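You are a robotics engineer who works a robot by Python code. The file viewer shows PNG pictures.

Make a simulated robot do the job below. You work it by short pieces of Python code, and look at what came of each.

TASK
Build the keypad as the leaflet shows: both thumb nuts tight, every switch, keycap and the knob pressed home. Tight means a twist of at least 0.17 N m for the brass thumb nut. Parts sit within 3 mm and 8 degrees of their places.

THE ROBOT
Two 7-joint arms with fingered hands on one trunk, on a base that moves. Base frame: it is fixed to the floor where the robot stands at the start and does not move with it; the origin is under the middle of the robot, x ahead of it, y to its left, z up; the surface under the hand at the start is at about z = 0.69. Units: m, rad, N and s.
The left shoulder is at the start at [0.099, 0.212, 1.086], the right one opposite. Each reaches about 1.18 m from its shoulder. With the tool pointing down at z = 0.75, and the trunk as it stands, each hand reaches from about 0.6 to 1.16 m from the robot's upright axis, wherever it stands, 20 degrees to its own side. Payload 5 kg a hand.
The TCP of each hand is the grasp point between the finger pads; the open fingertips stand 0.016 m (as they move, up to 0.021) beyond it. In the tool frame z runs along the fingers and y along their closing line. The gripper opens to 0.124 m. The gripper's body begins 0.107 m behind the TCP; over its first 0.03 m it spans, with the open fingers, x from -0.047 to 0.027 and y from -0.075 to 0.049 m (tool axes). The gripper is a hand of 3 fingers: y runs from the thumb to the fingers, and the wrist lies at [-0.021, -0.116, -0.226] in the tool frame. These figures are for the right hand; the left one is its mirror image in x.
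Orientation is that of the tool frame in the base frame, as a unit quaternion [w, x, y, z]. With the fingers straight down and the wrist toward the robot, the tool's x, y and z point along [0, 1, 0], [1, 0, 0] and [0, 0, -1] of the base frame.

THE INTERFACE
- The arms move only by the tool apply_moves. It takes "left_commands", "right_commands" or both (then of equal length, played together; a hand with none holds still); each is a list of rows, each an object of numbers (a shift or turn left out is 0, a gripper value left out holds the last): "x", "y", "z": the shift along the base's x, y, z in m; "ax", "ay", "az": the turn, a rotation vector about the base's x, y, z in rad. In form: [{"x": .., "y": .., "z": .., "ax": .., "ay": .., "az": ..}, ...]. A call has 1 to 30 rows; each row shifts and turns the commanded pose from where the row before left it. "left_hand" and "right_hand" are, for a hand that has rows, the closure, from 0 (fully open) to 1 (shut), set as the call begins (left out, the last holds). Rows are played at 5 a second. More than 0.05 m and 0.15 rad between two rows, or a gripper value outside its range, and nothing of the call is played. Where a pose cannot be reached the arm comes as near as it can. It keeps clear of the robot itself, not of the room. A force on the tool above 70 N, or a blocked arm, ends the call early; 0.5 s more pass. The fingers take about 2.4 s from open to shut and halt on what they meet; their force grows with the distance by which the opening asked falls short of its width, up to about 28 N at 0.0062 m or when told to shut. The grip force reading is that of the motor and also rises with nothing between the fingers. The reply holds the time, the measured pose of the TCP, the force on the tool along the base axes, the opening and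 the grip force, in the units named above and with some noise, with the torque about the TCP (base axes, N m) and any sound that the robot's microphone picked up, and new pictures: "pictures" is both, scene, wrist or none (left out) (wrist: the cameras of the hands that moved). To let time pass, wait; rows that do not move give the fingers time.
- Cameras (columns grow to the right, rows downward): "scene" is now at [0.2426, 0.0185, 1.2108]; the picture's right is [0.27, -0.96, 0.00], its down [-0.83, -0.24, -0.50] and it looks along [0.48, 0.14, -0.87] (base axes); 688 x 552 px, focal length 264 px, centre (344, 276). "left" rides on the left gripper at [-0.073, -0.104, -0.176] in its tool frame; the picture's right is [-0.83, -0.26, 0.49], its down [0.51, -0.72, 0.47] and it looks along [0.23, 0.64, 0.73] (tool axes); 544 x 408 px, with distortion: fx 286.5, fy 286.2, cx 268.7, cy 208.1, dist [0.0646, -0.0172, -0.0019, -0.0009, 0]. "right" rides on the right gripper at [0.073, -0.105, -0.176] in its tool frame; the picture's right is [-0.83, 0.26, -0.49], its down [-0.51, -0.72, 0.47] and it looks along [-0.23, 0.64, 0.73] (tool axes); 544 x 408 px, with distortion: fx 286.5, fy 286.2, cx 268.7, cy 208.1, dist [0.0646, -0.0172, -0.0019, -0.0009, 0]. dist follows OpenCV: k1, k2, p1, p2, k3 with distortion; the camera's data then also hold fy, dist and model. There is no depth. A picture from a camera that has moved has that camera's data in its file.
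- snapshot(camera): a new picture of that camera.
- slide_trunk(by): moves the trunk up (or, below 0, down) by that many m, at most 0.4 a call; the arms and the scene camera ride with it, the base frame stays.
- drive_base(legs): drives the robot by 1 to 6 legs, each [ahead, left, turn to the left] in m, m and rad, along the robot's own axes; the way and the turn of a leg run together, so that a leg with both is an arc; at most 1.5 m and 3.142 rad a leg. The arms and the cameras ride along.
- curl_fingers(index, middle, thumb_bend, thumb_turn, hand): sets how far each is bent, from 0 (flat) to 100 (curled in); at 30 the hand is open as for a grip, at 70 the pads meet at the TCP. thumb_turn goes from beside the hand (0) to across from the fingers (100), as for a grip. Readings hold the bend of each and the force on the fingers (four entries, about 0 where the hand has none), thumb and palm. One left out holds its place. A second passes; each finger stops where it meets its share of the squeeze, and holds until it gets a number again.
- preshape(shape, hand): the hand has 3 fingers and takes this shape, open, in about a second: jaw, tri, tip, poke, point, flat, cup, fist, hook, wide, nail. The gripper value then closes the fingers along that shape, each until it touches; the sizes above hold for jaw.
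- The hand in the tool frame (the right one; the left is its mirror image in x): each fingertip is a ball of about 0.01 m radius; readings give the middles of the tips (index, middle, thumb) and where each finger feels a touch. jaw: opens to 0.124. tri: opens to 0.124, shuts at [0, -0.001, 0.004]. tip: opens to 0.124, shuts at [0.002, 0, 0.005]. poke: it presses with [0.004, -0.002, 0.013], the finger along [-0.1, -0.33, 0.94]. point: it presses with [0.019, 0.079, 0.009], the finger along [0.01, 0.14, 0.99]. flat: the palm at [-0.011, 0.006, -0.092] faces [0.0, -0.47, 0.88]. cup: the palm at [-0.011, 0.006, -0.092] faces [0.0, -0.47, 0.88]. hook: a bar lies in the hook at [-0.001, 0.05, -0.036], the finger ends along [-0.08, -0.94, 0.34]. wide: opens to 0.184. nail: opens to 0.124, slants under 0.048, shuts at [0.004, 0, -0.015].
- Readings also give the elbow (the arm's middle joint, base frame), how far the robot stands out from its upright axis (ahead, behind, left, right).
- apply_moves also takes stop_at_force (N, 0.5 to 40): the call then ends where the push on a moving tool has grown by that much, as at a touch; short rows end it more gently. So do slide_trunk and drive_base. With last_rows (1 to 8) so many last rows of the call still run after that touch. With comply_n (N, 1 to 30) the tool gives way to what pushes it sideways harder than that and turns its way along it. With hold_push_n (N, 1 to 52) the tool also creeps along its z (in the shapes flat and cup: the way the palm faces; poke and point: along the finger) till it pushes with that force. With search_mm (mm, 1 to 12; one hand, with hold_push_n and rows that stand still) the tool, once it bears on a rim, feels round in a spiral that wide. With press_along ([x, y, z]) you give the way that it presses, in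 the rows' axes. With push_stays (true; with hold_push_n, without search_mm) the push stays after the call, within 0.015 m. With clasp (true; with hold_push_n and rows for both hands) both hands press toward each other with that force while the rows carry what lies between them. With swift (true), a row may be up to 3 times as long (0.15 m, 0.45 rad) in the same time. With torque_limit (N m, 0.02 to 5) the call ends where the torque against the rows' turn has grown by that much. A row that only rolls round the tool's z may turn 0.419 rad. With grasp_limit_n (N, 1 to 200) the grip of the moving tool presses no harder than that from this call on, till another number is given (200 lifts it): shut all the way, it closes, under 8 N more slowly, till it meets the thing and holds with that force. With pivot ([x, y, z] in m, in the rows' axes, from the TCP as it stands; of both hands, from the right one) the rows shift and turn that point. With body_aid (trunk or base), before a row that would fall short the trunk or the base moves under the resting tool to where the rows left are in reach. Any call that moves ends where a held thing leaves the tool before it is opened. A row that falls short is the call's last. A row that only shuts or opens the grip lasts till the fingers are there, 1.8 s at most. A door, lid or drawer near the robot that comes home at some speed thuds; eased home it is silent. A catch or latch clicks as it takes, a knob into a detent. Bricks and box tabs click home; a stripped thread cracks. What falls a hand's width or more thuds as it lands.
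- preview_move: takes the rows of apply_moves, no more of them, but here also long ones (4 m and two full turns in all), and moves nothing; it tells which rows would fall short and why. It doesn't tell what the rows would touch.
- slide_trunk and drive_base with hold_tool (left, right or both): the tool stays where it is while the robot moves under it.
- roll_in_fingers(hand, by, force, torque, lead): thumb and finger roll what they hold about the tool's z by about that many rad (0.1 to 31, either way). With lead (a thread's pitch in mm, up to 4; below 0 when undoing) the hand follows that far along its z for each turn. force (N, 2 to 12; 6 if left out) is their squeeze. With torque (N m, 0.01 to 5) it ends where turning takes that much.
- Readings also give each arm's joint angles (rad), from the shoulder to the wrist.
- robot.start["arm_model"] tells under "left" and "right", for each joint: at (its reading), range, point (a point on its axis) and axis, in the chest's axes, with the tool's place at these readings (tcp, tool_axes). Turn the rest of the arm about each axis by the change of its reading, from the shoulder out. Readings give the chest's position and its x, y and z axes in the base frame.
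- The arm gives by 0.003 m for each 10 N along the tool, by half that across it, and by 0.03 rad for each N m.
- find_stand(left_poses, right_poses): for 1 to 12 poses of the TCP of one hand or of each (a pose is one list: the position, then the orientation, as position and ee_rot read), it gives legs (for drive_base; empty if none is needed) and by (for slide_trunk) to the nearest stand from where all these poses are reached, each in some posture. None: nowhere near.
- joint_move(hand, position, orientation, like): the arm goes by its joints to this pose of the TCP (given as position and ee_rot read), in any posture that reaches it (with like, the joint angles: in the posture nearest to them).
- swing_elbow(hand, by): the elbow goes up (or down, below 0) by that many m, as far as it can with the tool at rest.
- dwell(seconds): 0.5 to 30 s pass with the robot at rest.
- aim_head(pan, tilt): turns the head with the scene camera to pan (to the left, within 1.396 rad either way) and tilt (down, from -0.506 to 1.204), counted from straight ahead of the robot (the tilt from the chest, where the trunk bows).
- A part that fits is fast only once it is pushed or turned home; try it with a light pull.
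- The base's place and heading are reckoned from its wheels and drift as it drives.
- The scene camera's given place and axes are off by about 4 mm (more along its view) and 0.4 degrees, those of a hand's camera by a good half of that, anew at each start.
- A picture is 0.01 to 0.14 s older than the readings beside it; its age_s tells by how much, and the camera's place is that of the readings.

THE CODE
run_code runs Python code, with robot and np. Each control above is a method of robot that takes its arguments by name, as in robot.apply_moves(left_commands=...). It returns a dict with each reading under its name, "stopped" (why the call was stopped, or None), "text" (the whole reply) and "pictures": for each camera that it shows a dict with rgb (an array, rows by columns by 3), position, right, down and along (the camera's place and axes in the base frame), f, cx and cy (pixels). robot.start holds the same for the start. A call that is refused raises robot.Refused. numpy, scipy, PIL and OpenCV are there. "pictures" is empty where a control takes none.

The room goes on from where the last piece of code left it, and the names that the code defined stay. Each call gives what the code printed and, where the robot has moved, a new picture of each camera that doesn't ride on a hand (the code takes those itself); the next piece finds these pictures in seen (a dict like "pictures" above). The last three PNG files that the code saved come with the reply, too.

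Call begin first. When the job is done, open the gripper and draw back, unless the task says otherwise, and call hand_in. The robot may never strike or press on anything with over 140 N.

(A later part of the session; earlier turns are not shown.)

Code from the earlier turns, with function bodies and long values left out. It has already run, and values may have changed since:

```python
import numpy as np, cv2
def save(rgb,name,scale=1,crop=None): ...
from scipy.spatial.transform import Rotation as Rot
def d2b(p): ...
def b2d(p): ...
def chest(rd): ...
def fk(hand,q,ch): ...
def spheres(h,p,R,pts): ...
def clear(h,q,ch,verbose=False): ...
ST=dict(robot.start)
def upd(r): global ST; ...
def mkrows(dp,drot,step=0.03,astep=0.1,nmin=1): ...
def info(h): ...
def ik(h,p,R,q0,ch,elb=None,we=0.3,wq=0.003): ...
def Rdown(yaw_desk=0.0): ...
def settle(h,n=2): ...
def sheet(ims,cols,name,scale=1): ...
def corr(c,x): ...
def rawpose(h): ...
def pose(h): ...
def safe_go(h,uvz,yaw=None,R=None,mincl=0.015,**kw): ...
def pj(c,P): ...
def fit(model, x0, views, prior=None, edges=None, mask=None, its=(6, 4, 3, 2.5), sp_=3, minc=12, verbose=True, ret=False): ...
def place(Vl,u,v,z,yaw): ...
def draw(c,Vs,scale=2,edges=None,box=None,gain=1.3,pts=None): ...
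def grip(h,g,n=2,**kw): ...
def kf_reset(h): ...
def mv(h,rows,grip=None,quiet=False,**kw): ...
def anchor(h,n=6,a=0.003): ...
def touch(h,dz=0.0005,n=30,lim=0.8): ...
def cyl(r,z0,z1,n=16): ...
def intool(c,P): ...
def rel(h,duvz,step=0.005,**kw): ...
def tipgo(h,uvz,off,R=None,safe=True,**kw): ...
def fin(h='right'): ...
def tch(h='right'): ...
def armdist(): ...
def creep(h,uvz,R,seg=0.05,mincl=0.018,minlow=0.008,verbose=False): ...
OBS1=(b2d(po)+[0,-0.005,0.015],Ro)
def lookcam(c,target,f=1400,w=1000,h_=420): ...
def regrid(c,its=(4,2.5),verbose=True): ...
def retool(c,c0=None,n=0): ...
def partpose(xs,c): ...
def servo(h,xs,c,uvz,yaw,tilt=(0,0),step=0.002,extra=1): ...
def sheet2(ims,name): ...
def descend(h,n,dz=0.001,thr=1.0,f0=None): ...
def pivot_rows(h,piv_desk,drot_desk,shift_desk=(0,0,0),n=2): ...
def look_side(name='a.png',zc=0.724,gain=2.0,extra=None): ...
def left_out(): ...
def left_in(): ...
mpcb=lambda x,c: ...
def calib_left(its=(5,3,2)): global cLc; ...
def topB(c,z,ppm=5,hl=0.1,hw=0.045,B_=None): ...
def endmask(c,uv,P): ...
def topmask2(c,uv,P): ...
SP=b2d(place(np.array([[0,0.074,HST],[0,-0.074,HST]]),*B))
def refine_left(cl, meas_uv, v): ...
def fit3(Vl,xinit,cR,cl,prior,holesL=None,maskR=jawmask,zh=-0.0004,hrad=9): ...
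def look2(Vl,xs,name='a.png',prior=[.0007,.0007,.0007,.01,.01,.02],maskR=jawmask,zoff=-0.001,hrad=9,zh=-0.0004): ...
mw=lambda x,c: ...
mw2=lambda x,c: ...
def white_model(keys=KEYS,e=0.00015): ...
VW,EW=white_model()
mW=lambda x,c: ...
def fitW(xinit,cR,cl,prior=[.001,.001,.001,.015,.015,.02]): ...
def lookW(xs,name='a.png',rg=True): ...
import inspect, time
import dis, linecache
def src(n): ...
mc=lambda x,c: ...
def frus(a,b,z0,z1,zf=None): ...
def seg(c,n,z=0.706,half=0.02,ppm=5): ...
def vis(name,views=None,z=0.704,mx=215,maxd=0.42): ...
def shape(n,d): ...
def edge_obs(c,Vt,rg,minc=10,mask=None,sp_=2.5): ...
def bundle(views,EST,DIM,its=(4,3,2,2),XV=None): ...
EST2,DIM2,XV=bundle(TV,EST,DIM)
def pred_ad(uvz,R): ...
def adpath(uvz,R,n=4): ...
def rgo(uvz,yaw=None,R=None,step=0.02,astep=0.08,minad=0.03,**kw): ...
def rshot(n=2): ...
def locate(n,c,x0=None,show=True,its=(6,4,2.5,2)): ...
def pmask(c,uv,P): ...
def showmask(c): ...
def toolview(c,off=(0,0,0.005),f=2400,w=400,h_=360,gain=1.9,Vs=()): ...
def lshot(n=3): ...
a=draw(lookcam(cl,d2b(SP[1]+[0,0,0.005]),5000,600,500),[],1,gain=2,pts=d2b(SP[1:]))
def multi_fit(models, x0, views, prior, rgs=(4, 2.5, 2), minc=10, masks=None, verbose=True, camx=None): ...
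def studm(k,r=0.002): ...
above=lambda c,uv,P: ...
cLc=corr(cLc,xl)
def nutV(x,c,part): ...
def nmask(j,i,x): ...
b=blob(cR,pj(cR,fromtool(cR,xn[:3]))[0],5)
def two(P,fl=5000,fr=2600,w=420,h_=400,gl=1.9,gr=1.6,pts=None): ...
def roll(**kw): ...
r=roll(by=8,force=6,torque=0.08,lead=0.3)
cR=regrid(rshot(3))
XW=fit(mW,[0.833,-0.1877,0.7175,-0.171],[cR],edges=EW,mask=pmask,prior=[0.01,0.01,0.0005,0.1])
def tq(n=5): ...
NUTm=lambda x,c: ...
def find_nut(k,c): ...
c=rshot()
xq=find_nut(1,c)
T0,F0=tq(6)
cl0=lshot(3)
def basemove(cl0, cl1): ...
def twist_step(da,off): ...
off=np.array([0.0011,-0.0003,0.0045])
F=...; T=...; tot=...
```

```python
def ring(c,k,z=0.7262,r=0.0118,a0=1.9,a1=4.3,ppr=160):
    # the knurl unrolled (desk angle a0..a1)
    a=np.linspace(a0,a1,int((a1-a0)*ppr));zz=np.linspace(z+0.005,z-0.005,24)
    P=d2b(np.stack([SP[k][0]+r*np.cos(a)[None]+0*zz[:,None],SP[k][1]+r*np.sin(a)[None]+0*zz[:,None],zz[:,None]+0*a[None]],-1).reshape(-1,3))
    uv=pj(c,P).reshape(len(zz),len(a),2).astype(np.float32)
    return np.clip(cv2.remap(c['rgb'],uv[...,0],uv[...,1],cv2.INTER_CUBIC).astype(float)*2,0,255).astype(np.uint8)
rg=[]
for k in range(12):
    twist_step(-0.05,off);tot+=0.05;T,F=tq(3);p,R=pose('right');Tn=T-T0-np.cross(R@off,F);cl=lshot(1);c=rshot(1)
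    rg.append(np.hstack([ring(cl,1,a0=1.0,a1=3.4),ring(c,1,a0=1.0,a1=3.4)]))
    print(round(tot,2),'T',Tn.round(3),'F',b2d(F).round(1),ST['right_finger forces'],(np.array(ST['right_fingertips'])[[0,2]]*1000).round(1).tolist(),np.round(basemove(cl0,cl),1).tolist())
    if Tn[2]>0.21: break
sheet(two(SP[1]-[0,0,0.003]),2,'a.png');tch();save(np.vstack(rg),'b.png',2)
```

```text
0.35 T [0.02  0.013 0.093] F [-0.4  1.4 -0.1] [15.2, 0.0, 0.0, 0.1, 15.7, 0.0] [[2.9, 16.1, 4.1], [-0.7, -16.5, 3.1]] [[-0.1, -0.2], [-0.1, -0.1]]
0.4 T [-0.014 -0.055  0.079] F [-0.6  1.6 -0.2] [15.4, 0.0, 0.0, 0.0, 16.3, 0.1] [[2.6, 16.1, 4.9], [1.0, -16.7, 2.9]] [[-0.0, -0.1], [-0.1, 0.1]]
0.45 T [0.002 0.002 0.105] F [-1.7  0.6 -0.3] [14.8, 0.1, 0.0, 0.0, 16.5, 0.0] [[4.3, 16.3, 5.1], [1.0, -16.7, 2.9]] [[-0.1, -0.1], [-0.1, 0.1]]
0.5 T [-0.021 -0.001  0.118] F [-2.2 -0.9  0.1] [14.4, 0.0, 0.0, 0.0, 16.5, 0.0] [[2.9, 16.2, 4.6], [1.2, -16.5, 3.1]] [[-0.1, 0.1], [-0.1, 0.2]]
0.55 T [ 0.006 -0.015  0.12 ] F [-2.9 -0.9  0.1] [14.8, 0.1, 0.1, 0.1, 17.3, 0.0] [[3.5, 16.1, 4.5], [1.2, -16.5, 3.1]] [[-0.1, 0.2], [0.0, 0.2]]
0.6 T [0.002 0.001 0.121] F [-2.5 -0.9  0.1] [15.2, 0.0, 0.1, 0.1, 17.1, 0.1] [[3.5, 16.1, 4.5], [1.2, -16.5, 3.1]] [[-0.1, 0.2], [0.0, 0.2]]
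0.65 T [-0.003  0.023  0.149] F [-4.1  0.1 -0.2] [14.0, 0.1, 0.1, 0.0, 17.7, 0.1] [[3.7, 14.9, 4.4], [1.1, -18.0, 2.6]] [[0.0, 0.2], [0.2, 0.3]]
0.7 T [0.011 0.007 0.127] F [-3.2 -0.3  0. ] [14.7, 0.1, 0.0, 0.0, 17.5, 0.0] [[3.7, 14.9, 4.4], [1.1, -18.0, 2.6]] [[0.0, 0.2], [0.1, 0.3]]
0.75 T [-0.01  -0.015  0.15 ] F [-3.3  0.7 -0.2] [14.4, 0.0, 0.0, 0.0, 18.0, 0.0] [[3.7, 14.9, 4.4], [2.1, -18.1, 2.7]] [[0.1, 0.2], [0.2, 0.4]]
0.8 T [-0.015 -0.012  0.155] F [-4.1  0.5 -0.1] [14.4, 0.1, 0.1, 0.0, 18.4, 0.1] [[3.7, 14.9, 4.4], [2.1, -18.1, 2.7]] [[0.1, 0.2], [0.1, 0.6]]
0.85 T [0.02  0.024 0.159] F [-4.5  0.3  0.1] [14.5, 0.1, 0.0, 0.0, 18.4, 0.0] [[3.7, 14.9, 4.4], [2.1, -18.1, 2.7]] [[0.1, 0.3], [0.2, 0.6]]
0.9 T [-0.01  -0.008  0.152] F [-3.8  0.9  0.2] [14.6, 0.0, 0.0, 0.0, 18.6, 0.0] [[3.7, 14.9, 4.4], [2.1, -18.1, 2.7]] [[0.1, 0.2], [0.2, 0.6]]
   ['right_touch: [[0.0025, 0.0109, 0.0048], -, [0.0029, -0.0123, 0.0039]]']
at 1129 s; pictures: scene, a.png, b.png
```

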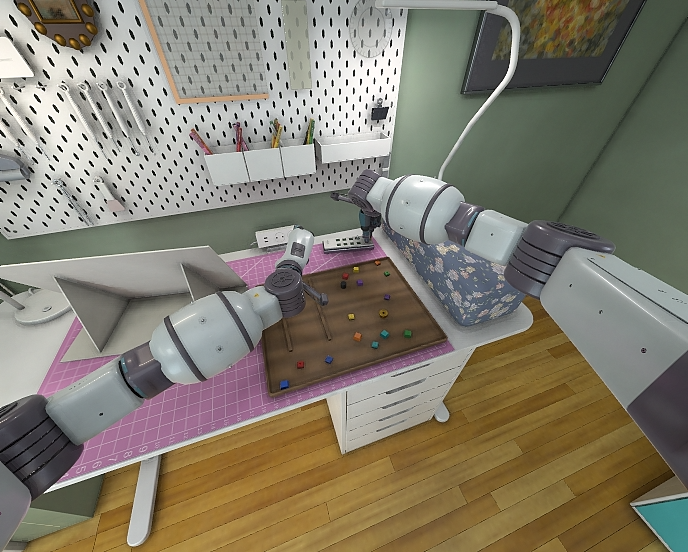

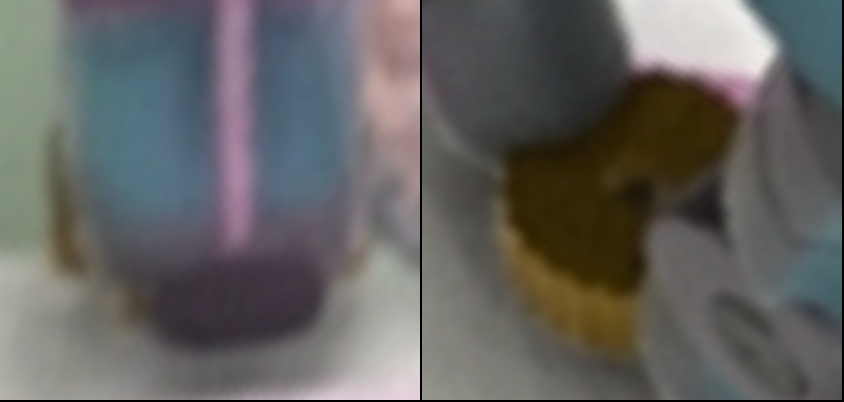

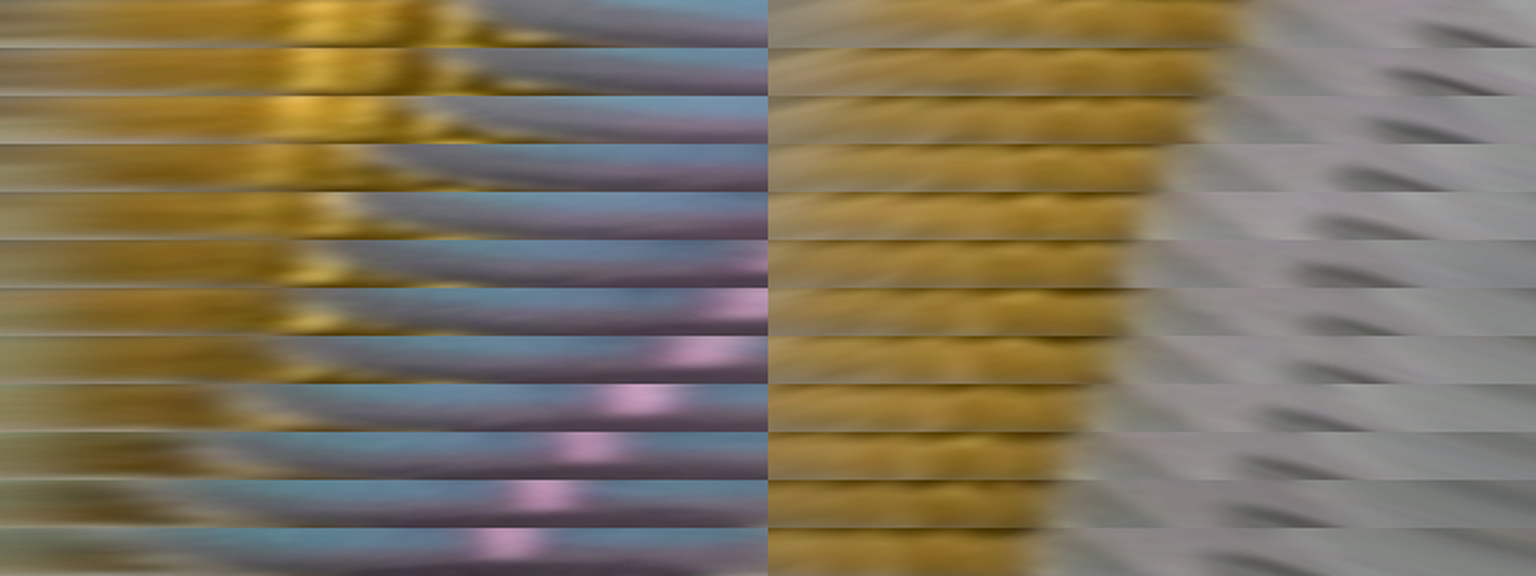

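```python
def regrip_nut(k,yaw=0.15,z=0.7353,lim=18):
    global T0,off
    grip('right',0.72,6);p=b2d(pose('right')[0]);rel('right',[0,0,0.003],0.002)
    safe_go('right',p+[0,0,0.003],yaw,step=0.01,astep=0.06);anchor('right',4,0.002);settle('right',2)
    c=rshot();xq=find_nut(k,c)
    tipgo('right',[xq[0],xq[1],z],[0.0016,0.0003,0],step=0.002);settle('right',3);fin()
    c=rshot();xq=find_nut(k,c);off=intool(c,d2b([*xq,0.7306]));print('nut in tool',off*1000)
    T0,F0=tq(6);print('T0',T0,F0)
    grip('right',1.0,8,grasp_limit_n=lim);fin();tch();off=off+[0,-0.0005,0]
def tighten(k,target=0.235,n=18,da=0.06):
    tot=0;F=np.zeros(3);hist=[]
    for i in range(n):
        p,R=pose('right');q=p+R@off;dR=Rot.from_rotvec([0,0,-da]).as_matrix();pn=q+dR@(p-q)
        d=np.clip(F*[1,1,0]/9000,-0.0004,0.0004)
        mv('right',mkrows(pn+d-p,np.array([0,0,-da]),0.002,0.03));tot+=da
        T,F=tq(3);p,R=pose('right');Tn=T-T0-np.cross(R@off,F);hist.append(Tn[2])
        print(round(tot,2),'Tz %.3f'%Tn[2],'F',b2d(F).round(1),np.array(ST['right_finger forces'])[[0,4]],(np.array(ST['right_fingertips'])[[0,2]]*1000).round(1).tolist(),np.round(basemove(cl0,lshot(1)),1).tolist())
        if Tn[2]>target-0.012:
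            T,F=tq(6);Tz=(T-T0-np.cross(R@off,F))[2];print('   check %.3f'%Tz)
            if Tz>target-0.005: return True
    return False
regrip_nut(1);print(tighten(1,n=16))
sheet(two(SP[1]-[0,0,0.003]),2,'a.png');tch()
```

```text
fit n 18 med|e| 0.33 inl 0.94 [ 0.8203 -0.2605]
  gap 0.0338 ff [0.2, 0.0, 0.1, 0.0, 0.0, 0.0] tips [[1.0, 28.0, 4.7], [0.4, -28.6, 4.1]] z 0.7358 F [0.4, -0.5, 1.1] grip 0.2 t 1140.8
fit n 21 med|e| 0.28 inl 0.90 [ 0.8208 -0.2612]
nut in tool [0.8724 0.5901 4.7392]
T0 [-0.0033 -0.015  -0.    ] [-0.1467  0.0183  0.1567]
  gap 0.0165 ff [19.0, 0.0, 0.1, 0.0, 15.4, 0.0] tips [[2.6, 18.0, 5.4], [-0.6, -18.0, 3.7]] z 0.7357 F [2.6, 1.5, 0.1] grip 17.5 t 1146.4
   ['right_touch: [[0.0018, 0.0121, 0.0062], -, [0.0013, -0.0113, 0.0033]]']
0.06 Tz 0.067 F [0.7 1.8 0.1] [17.7 16.5] [[1.8, 18.1, 4.9], [0.4, -19.5, 3.1]] [[-0.1, -0.1], [-0.1, -0.1]]
0.12 Tz 0.102 F [1.8 1.3 0.1] [18.3 16.1] [[1.8, 18.1, 4.9], [-0.4, -19.6, 2.8]] [[-0.2, -0.2], [-0.2, -0.1]]
0.18 Tz 0.069 F [ 3.2 -0.   0.3] [17.5 14.4] [[2.3, 15.6, 4.9], [0.9, -17.3, 2.4]] [[-0.2, -0.1], [-0.2, -0.0]]
0.24 Tz 0.074 F [0.5 1.3 0.1] [17.  16.6] [[2.3, 15.6, 4.9], [0.3, -16.6, 2.4]] [[0.0, -0.0], [-0.1, 0.1]]
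0.3 Tz 0.160 F [-0.1  0.1  0.1] [17.9 17.8] [[2.3, 15.6, 4.9], [-1.1, -17.0, 3.2]] [[-0.1, 0.0], [-0.1, 0.1]]
0.36 Tz 0.177 F [ 0.1 -0.4 -0.2] [17.9 17.9] [[2.7, 16.3, 5.2], [-0.2, -17.8, 3.6]] [[-0.1, 0.1], [-0.2, 0.2]]
0.42 Tz 0.193 F [-0.4 -1.4  0.1] [17.6 18.1] [[2.4, 15.4, 4.5], [-0.2, -17.8, 3.6]] [[-0.1, 0.1], [-0.2, 0.2]]
0.48 Tz 0.193 F [-0.4 -0.2  0.1] [17.9 18.1] [[2.4, 15.4, 4.5], [-0.2, -17.8, 3.6]] [[-0.1, 0.0], [-0.1, 0.2]]
0.54 Tz 0.179 F [-1.7 -1.8  0. ] [16.5 18. ] [[2.4, 15.9, 4.9], [-0.2, -17.8, 3.6]] [[-0.1, 0.3], [-0.1, 0.3]]
0.6 Tz 0.165 F [-1.7  0.2  1.4] [17.3 18.7] [[3.0, 15.6, 4.8], [1.1, -18.4, 3.2]] [[0.1, 0.1], [0.2, 0.3]]
0.66 Tz 0.196 F [-0.8 -0.4  0.5] [17.4 18.3] [[3.6, 16.7, 4.9], [1.1, -18.4, 3.2]] [[-0.0, 0.2], [0.1, 0.3]]
0.72 Tz 0.200 F [-1.4 -1.5  0.4] [17.3 18. ] [[3.6, 16.7, 4.9], [1.1, -18.4, 3.2]] [[-0.1, 0.2], [-0.0, 0.4]]
0.78 Tz 0.234 F [-0.3 -0.7  1.9] [17.9 18.1] [[3.6, 16.7, 4.9], [1.1, -18.4, 3.2]] [[0.0, 0.2], [0.2, 0.3]]
   check 0.227
0.84 Tz 0.232 F [-2.5  0.1  1.1] [16.7 19.5] [[3.6, 16.7, 4.9], [1.3, -18.3, 3.4]] [[0.1, 0.2], [0.0, 0.7]]
   check 0.180
0.9 Tz 0.216 F [-0.1  0.8  0.1] [18.  18.5] [[3.6, 16.7, 4.9], [-0.4, -18.3, 3.5]] [[-0.1, 0.1], [0.1, 0.3]]
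0.96 Tz 0.246 F [-0.1  0.6  0.1] [18.5 18.9] [[3.6, 16.7, 4.9], [-0.4, -18.3, 3.5]] [[-0.1, 0.0], [0.0, 0.4]]
   check 0.228
False
   ['right_touch: [[0.0022, 0.0112, 0.0051], -, [0.0023, -0.0114, 0.0042]]']
at 1191 s; pictures: scene, a.png
```

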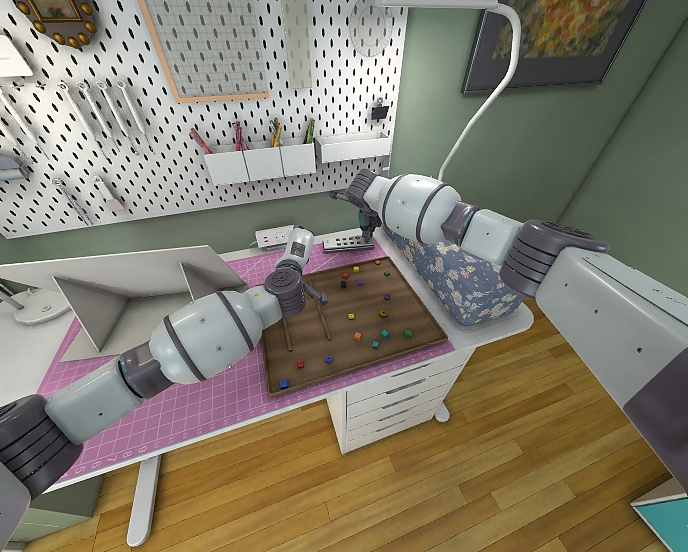

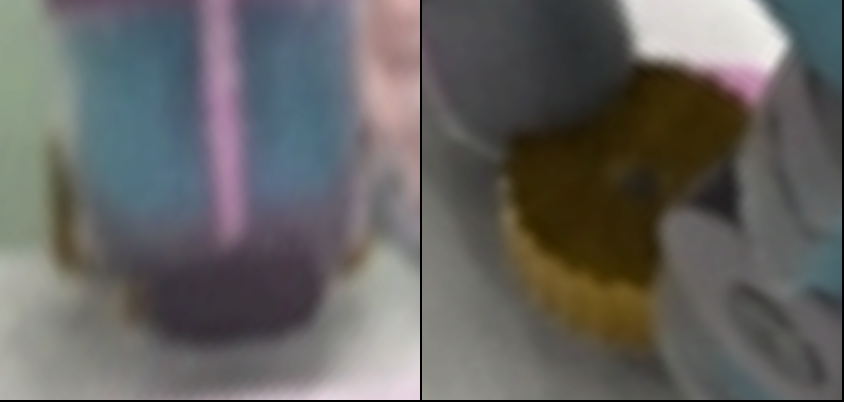

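```python
grip('right',0.72,6);fin();rel('right',[0,0,0.025],0.005);print(basemove(cl0,lshot(2)))
safe_go('right',[0.78,-0.22,0.765],0.1,step=0.015,astep=0.08)
ch=chest(ST);qL=np.array(ST['left_joint angles']);qR=np.array(ST['right_joint angles'])
def sph(h,uvz,R,q0):
    q,e=ik(h,d2b(uvz),R,q0,ch,wq=0.02);p,RR,pts=fk(h,q,ch);return spheres(h,p,RR,pts),q,e
RS=[sph('right',[*SP[0][:2],0.735],Rdown(y),qR)[0] for y in (0.4,0.2,0,-0.3,-0.6,-0.9)]
for d in ([0,0,0],[-0.03,0,0],[-0.05,0,0],[-0.07,0,0],[-0.03,0.015,0],[-0.05,0.02,0],[-0.05,0.02,-0.01],[-0.07,0.03,-0.01],[0,0.02,-0.01]):
    (A,ra,na),q,e=sph('left',np.array(OBS1[0])+d,OBS1[1],qL);o=[]
    for S,r_,n_ in RS:
        M=np.linalg.norm(A[:,None]-S[None],axis=2)-ra[:,None]-r_[None];i,j=np.unravel_index(M.argmin(),M.shape);o.append((round(float(M.min()),3),na[i],n_[j]))
    print(d,clear('left',q,ch,True),round(e,4),o)
```

```text
gap 0.0359 ff [0.0, 0.0, 0.0, 0.0, 0.0, 0.1] tips [[1.9, 27.0, 5.7], [0.9, -29.3, 3.0]] z 0.7357 F [0.2, 0.0, -0.3] grip 0.1 t 1193.2
[[-0.17000000178813934, 0.11999999731779099], [-0.05999999865889549, 0.6200000047683716]]
[0, 0, 0] (np.float64(0.027), 'stand', 'fore') 0.0 [(0.025, 'hand', 'cam'), (0.006, 'hand', 'cam'), (-0.004, 'hand', 'cam'), (0.005, 'hand', 'cam'), (0.001, 'hand', 'fore'), (-0.004, 'hand', 'fore')]
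[-0.03, 0, 0] (np.float64(0.053), 'stand', 'fore') 0.0 [(0.032, 'hand', 'cam'), (0.017, 'hand', 'cam'), (0.013, 'hand', 'cam'), (0.022, 'fing', 'cam'), (0.012, 'hand', 'fore'), (0.013, 'hand', 'fore')]
[-0.05, 0, 0] (np.float64(0.061), 'stand', 'fore') 0.0 [(0.041, 'hand', 'cam'), (0.029, 'hand', 'cam'), (0.024, 'fing', 'cam'), (0.034, 'fing', 'cam'), (0.023, 'hand', 'fore'), (0.022, 'hand', 'fore')]
[-0.07, 0, 0] (np.float64(0.064), 'stand', 'fore') 0.0 [(0.05, 'fing', 'cam'), (0.038, 'fing', 'cam'), (0.034, 'fing', 'cam'), (0.046, 'hand', 'fore'), (0.036, 'hand', 'fore'), (0.027, 'hand', 'fore')]
[-0.03, 0.015, 0] (np.float64(0.043), 'stand', 'fore') 0.0 [(0.044, 'hand', 'cam'), (0.027, 'hand', 'cam'), (0.02, 'hand', 'cam'), (0.024, 'fing', 'cam'), (0.02, 'hand', 'fore'), (0.017, 'hand', 'fore')]
[-0.05, 0.02, 0] (np.float64(0.041), 'stand', 'fore') 0.0 [(0.056, 'hand', 'cam'), (0.042, 'hand', 'cam'), (0.033, 'fing', 'cam'), (0.036, 'fing', 'cam'), (0.033, 'hand', 'fore'), (0.032, 'hand', 'fore')]
[-0.05, 0.02, -0.01] (np.float64(0.041), 'stand', 'fore') 0.0 [(0.06, 'hand', 'cam'), (0.046, 'hand', 'cam'), (0.041, 'fing', 'cam'), (0.043, 'fing', 'cam'), (0.039, 'hand', 'fore'), (0.038, 'hand', 'fore')]
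[-0.07, 0.03, -0.01] (np.float64(0.038), 'stand', 'fore') 0.0 [(0.078, 'hand', 'cam'), (0.063, 'fing', 'cam'), (0.054, 'fing', 'cam'), (0.058, 'fing', 'cam'), (0.056, 'hand', 'fore'), (0.052, 'fing', 'fore')]
[0, 0.02, -0.01] (np.float64(0.03), 'stand', 'fore') 0.0 [(0.047, 'hand', 'cam'), (0.027, 'hand', 'cam'), (0.014, 'hand', 'cam'), (0.015, 'hand', 'cam'), (0.02, 'hand', 'fore'), (0.011, 'hand', 'fore')]
at 1197 s; pictures: scene
```

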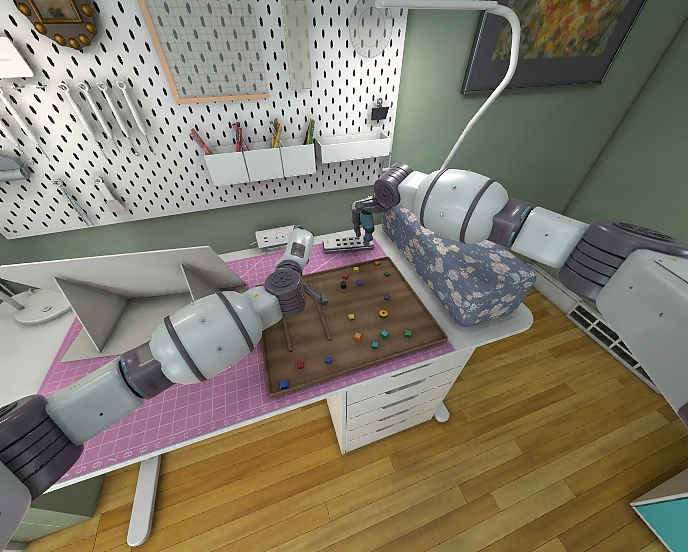

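```python
OBS2=(np.array(OBS1[0])+[-0.05,0.02,-0.01],OBS1[1])
creep('left',OBS2[0],OBS2[1],seg=0.03);settle('left',3);anchor('left',4,0.002);settle('left',3);calib_left()
cl=lshot();xl=multi_fit([studm(0)],np.zeros(6),[cl],[0.003]*3+[0.0008]*3,masks=lambda j,i,x:above,camx=lambda x,c:corr(c,x));cLc=corr(cLc,xl)
def hover(n,yaw,g,z=0.735,via=0.76):
    p=b2d(pose('right')[0]);grip('right',g,1)
    if p[2]<via-0.003: rgo([p[0],p[1],via],step=0.01)
    tgt=np.array([*EST2[n][:2],via]);p=b2d(pose('right')[0]);k=int(np.ceil(np.linalg.norm(tgt-p)/0.15));R0_=pose('right')[1];dr=Rot.from_matrix(Rdown(yaw)@R0_.T).as_rotvec()
    for i in range(1,k+1): rgo(p+(tgt-p)*i/k,R=Rot.from_rotvec(dr*i/k).as_matrix()@R0_)
    rgo([*EST2[n][:2],z],yaw,step=0.01);anchor('right',4);settle('right',3)
hover('nut2',0.2,0.72)
c=rshot();x,im=locate('nut2',c)
tipgo('right',[x[0],x[1],0.722],[0.001,0,0],step=0.005);settle('right',3)
c2=rshot();x2,im2=locate('nut2',c2,x);fin();sheet([im,im2],2,'a.png');print(armdist())
```

```text
Traceback (most recent call last):
  File "code80", line 13, in creep
    r=goto(h,p,Ri);cl=clear(h,np.array(ST[h+'_joint angles']),chest(ST),True);lc=lowclear(h);ad=armdist()
  File "code8", line 24, in goto
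    r=mv(h,rows[i:i+30],grip,**kw)
  File "code45", line 9, in mv
    k=KF[h];k['vp']=np.ones(3)*k['vp'];p,R=rawpose(h);dist=0;p0=k['p'].copy()
                                           ~~~~~~~^^^
  File "code37", line 10, in rawpose
    def rawpose(h): return np.array(ST[h+'_position'],float),qR(ST[h+'_ee_rot'])
                                                             ~~^^^^^^^^^^^^^^^^^
TypeError: 'numpy.ndarray' object is not callable
at 1198 s; pictures: scene
```

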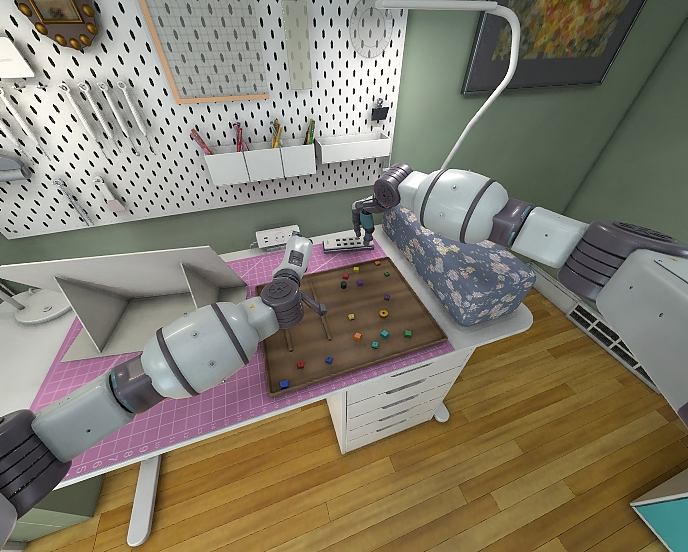

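```python
def qR(q): return Rot.from_quat([q[1],q[2],q[3],q[0]]).as_matrix()
import types,builtins
def gnames(code):
    s={i.argval for i in dis.get_instructions(code) if i.opname=='LOAD_GLOBAL'}
    for k in code.co_consts:
        if isinstance(k,types.CodeType): s|=gnames(k)
    return s
def used():
    u={}
    for n,f in list(globals().items()):
        if isinstance(f,types.FunctionType) and f.__globals__ is globals():
            for g in gnames(f.__code__):
                if g in globals(): u.setdefault(g,[]).append(n)
    return u
print({g:(type(globals()[g]).__name__,v[:3]) for g,v in used().items() if not isinstance(globals()[g],(types.FunctionType,types.ModuleType,type))})
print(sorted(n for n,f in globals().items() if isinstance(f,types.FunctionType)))
kf_reset('left');print(b2d(pose('left')[0]),Rot.from_matrix(pose('left')[1]@OBS1[1].T).as_rotvec(),Rot.from_matrix(pose('right')[1]@rawpose('right')[1].T).as_rotvec())
```

```text
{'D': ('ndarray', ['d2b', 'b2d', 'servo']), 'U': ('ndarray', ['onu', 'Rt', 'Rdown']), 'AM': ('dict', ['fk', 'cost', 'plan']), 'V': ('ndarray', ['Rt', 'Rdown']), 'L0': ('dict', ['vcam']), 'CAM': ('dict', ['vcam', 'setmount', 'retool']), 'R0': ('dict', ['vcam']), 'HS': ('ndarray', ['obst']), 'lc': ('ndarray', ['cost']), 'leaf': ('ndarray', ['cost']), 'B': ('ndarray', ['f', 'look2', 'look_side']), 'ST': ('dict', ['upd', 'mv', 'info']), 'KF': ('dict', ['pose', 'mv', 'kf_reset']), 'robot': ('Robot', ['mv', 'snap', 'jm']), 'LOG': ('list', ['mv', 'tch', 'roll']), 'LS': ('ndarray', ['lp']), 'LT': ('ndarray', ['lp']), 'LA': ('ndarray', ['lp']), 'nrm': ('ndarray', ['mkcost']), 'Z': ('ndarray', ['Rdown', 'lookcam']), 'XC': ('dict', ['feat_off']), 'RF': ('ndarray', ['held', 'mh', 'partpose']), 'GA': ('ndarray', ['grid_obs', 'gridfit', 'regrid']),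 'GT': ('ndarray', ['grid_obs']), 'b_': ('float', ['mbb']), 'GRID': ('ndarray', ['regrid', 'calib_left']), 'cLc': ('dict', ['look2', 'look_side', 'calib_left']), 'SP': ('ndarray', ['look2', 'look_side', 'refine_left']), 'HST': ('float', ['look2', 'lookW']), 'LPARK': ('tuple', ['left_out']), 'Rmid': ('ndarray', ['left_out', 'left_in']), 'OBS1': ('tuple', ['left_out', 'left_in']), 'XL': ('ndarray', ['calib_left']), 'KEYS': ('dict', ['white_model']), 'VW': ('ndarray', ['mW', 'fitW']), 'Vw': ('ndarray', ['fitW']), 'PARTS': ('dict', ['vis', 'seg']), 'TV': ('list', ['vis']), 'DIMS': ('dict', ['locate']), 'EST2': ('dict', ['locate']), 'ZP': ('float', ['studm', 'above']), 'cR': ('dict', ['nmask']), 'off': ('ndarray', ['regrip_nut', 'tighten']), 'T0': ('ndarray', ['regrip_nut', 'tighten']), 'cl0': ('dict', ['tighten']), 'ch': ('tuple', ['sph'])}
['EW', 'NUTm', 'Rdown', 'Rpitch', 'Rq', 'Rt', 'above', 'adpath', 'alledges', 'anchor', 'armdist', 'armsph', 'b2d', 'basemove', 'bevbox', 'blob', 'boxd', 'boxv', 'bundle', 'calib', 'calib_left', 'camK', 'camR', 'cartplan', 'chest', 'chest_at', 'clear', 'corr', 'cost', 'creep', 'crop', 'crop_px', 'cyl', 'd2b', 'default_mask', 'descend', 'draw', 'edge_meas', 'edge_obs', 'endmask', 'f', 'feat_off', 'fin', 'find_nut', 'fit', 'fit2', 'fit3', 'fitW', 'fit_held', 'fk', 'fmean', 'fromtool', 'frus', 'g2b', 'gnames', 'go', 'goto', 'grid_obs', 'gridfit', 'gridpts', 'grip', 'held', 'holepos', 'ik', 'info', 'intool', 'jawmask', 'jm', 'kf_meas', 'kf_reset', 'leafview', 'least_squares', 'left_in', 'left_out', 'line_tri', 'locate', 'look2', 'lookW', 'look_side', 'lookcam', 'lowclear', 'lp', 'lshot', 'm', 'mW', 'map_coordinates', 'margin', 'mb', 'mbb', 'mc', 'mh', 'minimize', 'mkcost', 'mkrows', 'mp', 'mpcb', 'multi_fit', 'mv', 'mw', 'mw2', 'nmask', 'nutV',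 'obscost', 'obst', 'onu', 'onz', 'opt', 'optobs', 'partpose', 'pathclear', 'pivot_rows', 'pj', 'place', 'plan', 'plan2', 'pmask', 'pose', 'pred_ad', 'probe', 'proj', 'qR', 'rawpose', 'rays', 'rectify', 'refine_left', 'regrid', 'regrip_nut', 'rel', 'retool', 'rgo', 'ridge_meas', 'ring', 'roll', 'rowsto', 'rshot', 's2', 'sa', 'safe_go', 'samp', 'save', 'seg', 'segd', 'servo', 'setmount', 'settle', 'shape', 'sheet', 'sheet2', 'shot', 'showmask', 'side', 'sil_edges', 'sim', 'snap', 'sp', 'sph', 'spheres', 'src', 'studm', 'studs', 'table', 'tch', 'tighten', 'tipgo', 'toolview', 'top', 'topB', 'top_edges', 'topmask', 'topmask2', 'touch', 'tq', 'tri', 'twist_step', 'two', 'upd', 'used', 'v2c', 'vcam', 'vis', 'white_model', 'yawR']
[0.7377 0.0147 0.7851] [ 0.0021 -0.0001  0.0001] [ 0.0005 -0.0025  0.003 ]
at 1198 s; pictures: none, as the robot has not moved
```

```python
creep('left',OBS2[0],OBS2[1],seg=0.03);settle('left',3);anchor('left',4,0.002);settle('left',3);calib_left()
cl=lshot();xl=multi_fit([studm(0)],np.zeros(6),[cl],[0.003]*3+[0.0008]*3,masks=lambda j,i,x:above,camx=lambda x,c:corr(c,x));cLc=corr(cLc,xl)
def hover(n,yaw,g,z=0.735,via=0.76):
    p=b2d(pose('right')[0]);grip('right',g,1)
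    if p[2]<via-0.003: rgo([p[0],p[1],via],step=0.01)
    tgt=np.array([*EST2[n][:2],via]);p=b2d(pose('right')[0]);k=int(np.ceil(np.linalg.norm(tgt-p)/0.15));R0_=pose('right')[1];dr=Rot.from_matrix(Rdown(yaw)@R0_.T).as_rotvec()
    for i in range(1,k+1): rgo(p+(tgt-p)*i/k,R=Rot.from_rotvec(dr*i/k).as_matrix()@R0_)
    rgo([*EST2[n][:2],z],yaw,step=0.01);anchor('right',4);settle('right',3)
hover('nut2',0.2,0.72)
c=rshot();x,im=locate('nut2',c)
tipgo('right',[x[0],x[1],0.722],[0.001,0,0],step=0.005);settle('right',3)
c2=rshot();x2,im2=locate('nut2',c2,x);fin();sheet([im,im2],2,'a.png');print(armdist())
```

```text
1 [0.7115 0.0258 0.7808] (np.float64(0.04), 'stand', 'fore') (0.03, 'cam') 0.12 [0.3015 0.4948 0.8537]
left cal n 160 [-0.7  2.7 -2.3 -2.1  0.5 -1.3] 0.08244736592927855
mfit [(0, 0, 9)] med 0.72 [-1.59  1.19  0.43  0.18  0.31 -0.08]
fit n 17 med|e| 0.20 inl 1.00 [ 0.4984 -0.176  -0.1945]
fit n 20 med|e| 0.22 inl 1.00 [ 0.4981 -0.1761 -0.1945]
  gap 0.0359 ff [0.0, 0.1, 0.0, 0.1, 0.1, 0.0] tips [[1.9, 27.0, 5.7], [0.9, -29.3, 3.0]] z 0.722 F [0.6, 0.2, 0.4] grip 0.0 t 1212.6
0.123
at 1213 s; pictures: scene, a.png
```

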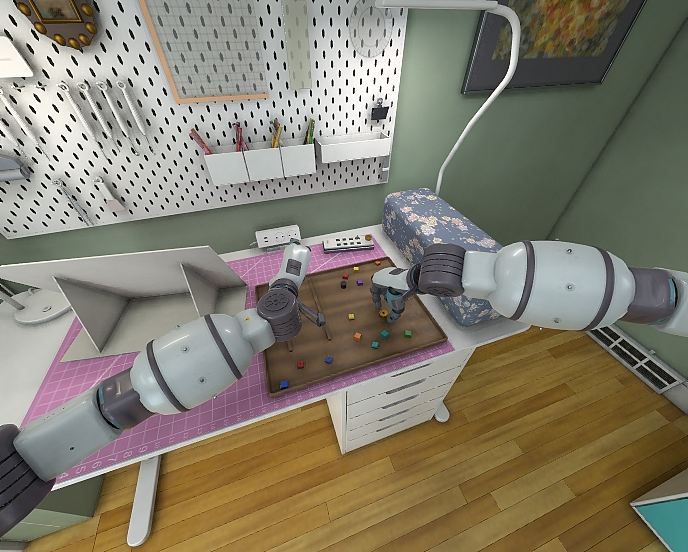

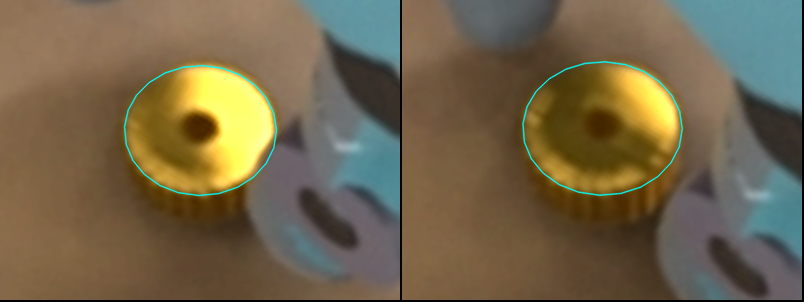

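```python
tipgo('right',[x2[0],x2[1],0.7165],[0.001,-0.0003,0],step=0.003);settle('right',1)
o=touch('right',0.0005,12,0.5)
rel('right',[0,0,0.0013]);settle('right',2)
r=grip('right',1.0,8,grasp_limit_n=7);fin();tch()
rel('right',[0,0,0.004],0.002);settle('right',2);ca=rshot(2);upd(robot.dwell(seconds=3));mv('right',[dict(z=0.002),dict(z=-0.002)]*2+[dict(z=0)]*3);fin();tch();cb=rshot(2)
ff=ST['right_finger forces'];assert ff[0]>4 and ff[4]>4
rel('right',[0,0,0.037],0.008)
rgo([0.62,-0.19,0.755],0.2,step=0.015);rgo([0.74,-0.16,0.755],0.2,step=0.015);rgo([SP[0][0],SP[0][1],0.755],0.15,step=0.015);fin()
tipgo('right',[SP[0][0],SP[0][1],0.7505],[0.0009,0,0],step=0.003);settle('right',3)
cR=regrid(rshot(3));cl=lshot()
a=draw(lookcam(cl,d2b(SP[0]+[0,0,0.005]),5000,500,500),[],1,gain=1.7,pts=d2b(SP[:1]))
b=draw(lookcam(cR,d2b(SP[0]+[0,0,0.005]),3000,500,500),[],1,gain=1.4,pts=d2b(SP[:1]))
sheet([a,b,toolview(ca),toolview(cb)],2,'a.png');fin();tch();info('right');print(armdist())
```

```text
[(0.7155, 0.2), (0.715, 0.1), (0.7144, 0.4), (0.7139, 0.1), (0.7134, 1.5)] [1.4 0.1 0.  0.  0.  0. ]
  gap 0.0188 ff [5.6, 0.1, 0.0, 0.1, 5.6, 0.0] tips [[2.4, 17.2, 5.3], [0.3, -22.8, 3.3]] z 0.7152 F [-0.7, 0.5, 0.3] grip 6.9 t 1220.3
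   ['right_touch: [[0.0034, 0.0101, 0.0049], -, [0.0027, -0.0135, 0.0036]]']
  gap 0.0188 ff [5.5, 0.0, 0.1, 0.0, 5.4, 0.0] tips [[2.4, 17.2, 5.3], [0.3, -22.8, 3.3]] z 0.7184 F [0.6, 0.8, -0.7] grip 6.8 t 1226.1
   ['right_touch: [[0.0027, 0.0102, 0.0052], -, [0.0017, -0.0133, 0.0041]]']
Traceback (most recent call last):
  File "code143", line 8, in <module>
    rgo([0.62,-0.19,0.755],0.2,step=0.015);rgo([0.74,-0.16,0.755],0.2,step=0.015);rgo([SP[0][0],SP[0][1],0.755],0.15,step=0.015);fin()
                                                                                  ~~~^^^^^^^^^^^^^^^^^^^^^^^^^^^^^^^^^^^^^^^^^^^
  File "code120", line 8, in rgo
    return safe_go('right',uvz,R=R,step=step,astep=astep,**kw)
  File "code38", line 10, in safe_go
    if s_[0][0]<mincl or not pv.startswith('every'): raise RuntimeError(f'unsafe {s_} {pv[:300]}')
                                                     ^^^^^^^^^^^^^^^^^^^^^^^^^^^^^^^^^^^^^^^^^^^^^
RuntimeError: unsafe ((np.float64(0.011), 'peg', 'hand'), np.float64(0.0), np.float64(0.89)) every row is in reach
right fingertips at the last pose, as now bent (base frame): [[0.852, 0.17, 0.75], [0.841, 0.148, 0.825], [0.817, 0.15, 0.752]]
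at 1232 s; pictures: scene
```

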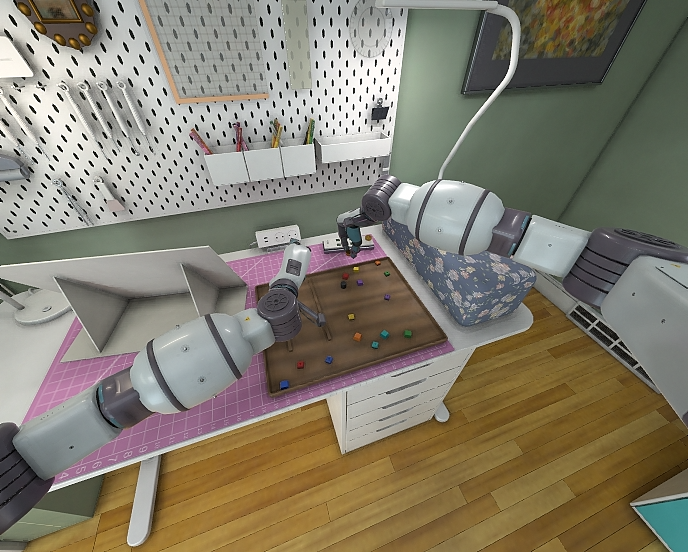

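```python
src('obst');fin()
rgo([SP[0][0]-0.02,SP[0][1]-0.01,0.752],0.1,step=0.015,mincl=0.008)
tipgo('right',[SP[0][0],SP[0][1],0.7505],[0.0015,-0.0015,0],step=0.004,mincl=0.008);settle('right',3)
cR=regrid(rshot(3));cl=lshot()
a=draw(lookcam(cl,d2b(SP[0]+[0,0,0.005]),5000,500,500),[],1,gain=1.7,pts=d2b(SP[:1]))
b=draw(lookcam(cR,d2b(SP[0]+[0,0,0.005]),3000,500,500),[],1,gain=1.4,pts=d2b(SP[:1]))
sheet([a,b],2,'a.png');fin();tch();info('right');print(armdist());save(np.clip(cl['rgb']*1.3,0,255),'b.png',1.5)
```

```text
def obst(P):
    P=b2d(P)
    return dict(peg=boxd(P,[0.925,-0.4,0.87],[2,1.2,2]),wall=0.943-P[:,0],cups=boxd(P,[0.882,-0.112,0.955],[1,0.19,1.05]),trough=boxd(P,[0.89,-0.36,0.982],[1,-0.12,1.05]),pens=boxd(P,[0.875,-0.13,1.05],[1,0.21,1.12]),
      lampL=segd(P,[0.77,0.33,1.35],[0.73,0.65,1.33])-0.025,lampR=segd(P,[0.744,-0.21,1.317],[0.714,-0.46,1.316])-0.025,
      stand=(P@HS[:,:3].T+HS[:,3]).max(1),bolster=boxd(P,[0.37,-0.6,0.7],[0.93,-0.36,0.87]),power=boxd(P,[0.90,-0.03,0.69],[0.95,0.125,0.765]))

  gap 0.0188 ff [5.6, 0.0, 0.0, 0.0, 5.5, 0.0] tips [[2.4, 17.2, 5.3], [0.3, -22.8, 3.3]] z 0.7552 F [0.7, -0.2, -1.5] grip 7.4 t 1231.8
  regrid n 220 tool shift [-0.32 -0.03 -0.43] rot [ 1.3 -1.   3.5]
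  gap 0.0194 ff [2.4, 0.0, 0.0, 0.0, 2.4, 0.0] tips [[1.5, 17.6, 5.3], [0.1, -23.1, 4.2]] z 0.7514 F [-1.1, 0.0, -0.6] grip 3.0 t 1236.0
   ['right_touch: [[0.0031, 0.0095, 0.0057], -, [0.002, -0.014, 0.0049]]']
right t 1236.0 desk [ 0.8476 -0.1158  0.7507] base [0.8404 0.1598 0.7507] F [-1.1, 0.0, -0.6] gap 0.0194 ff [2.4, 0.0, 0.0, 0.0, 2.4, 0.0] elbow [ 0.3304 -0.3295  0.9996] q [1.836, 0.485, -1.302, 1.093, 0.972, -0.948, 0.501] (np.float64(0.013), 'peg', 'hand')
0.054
at 1236 s; pictures: scene, a.png, b.png
```

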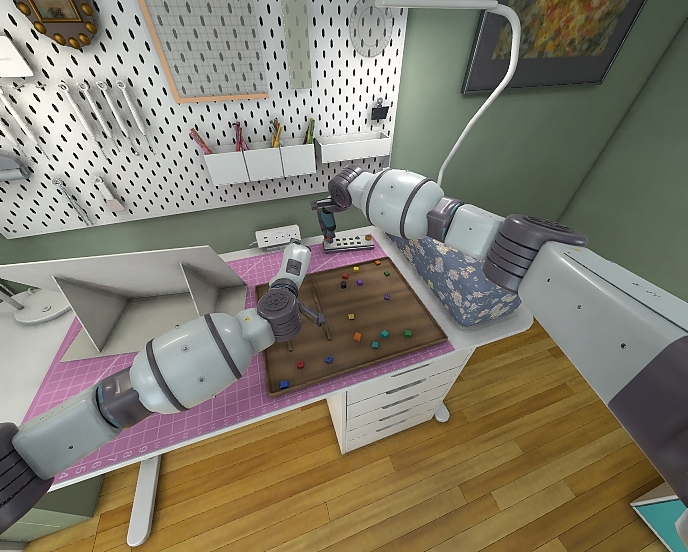

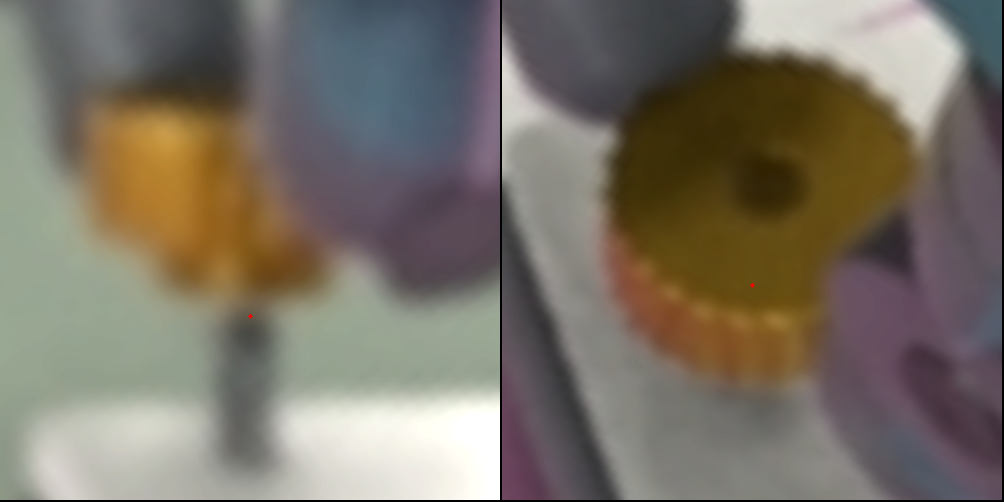

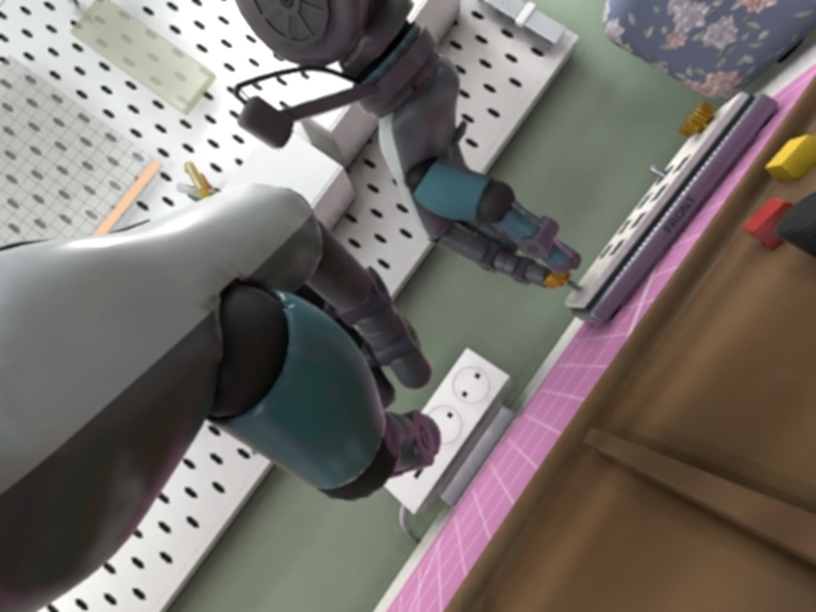

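```python
for k in range(14):
    mv('right',[dict(z=-0.001),dict(z=0),dict(z=0),dict(z=0)]);Fm=b2d(np.array(ST['right_mean force']));print(round(pose('right')[0][2],4),Fm.round(2),ST['right_finger forces'])
    if k==3: i1=two(SP[0]+[0,0,0.002],gl=1.6,gr=1.4)
    if Fm[2]>1.0: break
i2=two(SP[0]-[0,0,0.001],gl=1.6,gr=1.4);tch();sheet((i1 if k>=3 else [])+i2,4,'a.png')
```

```text
0.7495 [ 0.01  0.26 -0.65] [2.4, 0.0, 0.0, 0.0, 2.3, 0.1]
0.7485 [ 0.11 -0.02 -0.49] [2.3, 0.0, 0.0, 0.1, 2.3, 0.1]
0.7474 [ 0.2  -0.11 -0.64] [2.3, 0.0, 0.1, 0.0, 2.4, 0.0]
STOPPED: stopped in row 4 (right hand): the held thing left the tool; the commanded pose is now the measured one
0.7465 [0.76 0.06 0.78] [1.9, 0.1, 0.0, 0.0, 0.0, 0.1]
STOPPED: stopped in row 4 (right hand): the held thing left the tool; the commanded pose is now the measured one
0.7488 [ 2.65 -0.11  4.65] [2.6, 0.0, 0.0, 0.0, 0.0, 0.0]
   ['right_touch: [[0.0032, 0.0079, 0.0134], -, -]']
at 1241 s; pictures: scene, a.png
```

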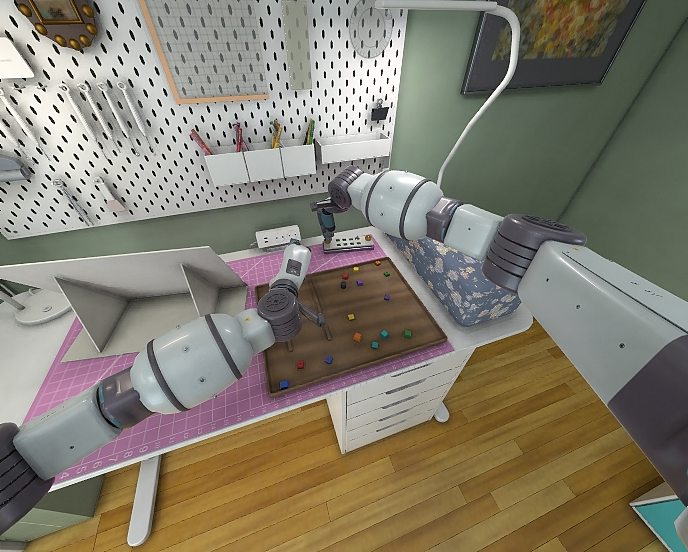

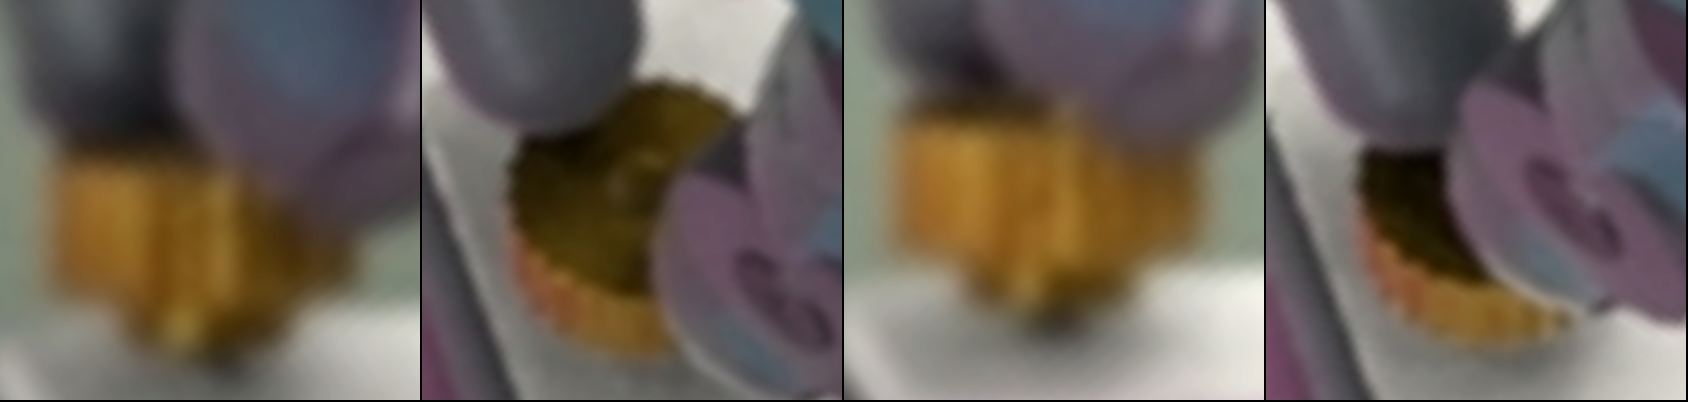

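```python
rel('right',[0,0,0.003],0.002);grip('right',0.72,8,grasp_limit_n=8);anchor('right',4,0.002);settle('right',2);fin()
NZ=0.7306
NUTm=lambda x,c:place(cyl(0.0117,-0.009,0,16),x[0],x[1],NZ,0)
NZ=0.7336;c=rshot();xq=find_nut(0,c);i0=two(SP[0]-[0,0,0.001],gl=1.6,gr=1.4)
tipgo('right',[xq[0],xq[1],0.742],[0.0012,0,0],step=0.003,mincl=0.008);settle('right',3)
c=rshot();xq=find_nut(0,c)
tipgo('right',[xq[0],xq[1],0.7362],[0.0012,0,0],step=0.003,mincl=0.008);settle('right',3);fin()
c=rshot();xq=find_nut(0,c);print(intool(c,d2b([*xq,NZ]))*1000)
i1=two(SP[0]-[0,0,0.001],gl=1.6,gr=1.4);sheet(i0+i1,4,'a.png')
```

```text
STOPPED: stopped in row 2 (right hand): the held thing left the tool; the commanded pose is now the measured one
  gap 0.0366 ff [0.0, 0.0, 0.1, 0.0, 0.0, 0.0] tips [[0.6, 27.2, 5.4], [0.7, -28.9, 3.8]] z 0.749 F [-0.6, 0.6, -0.4] grip 0.2 t 1247.2
fit n 15 med|e| 0.22 inl 1.00 [ 0.8449 -0.1145]
fit n 17 med|e| 0.30 inl 1.00 [ 0.8449 -0.1146]
  gap 0.0366 ff [0.0, 0.0, 0.1, 0.0, 0.0, 0.0] tips [[0.6, 27.2, 5.4], [0.7, -28.9, 3.8]] z 0.7368 F [0.0, 0.0, -0.2] grip 0.0 t 1250.4
fit n 20 med|e| 0.25 inl 0.95 [ 0.8451 -0.1152]
[0.6455 0.0221 2.7001]
at 1250 s; pictures: scene, a.png
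```

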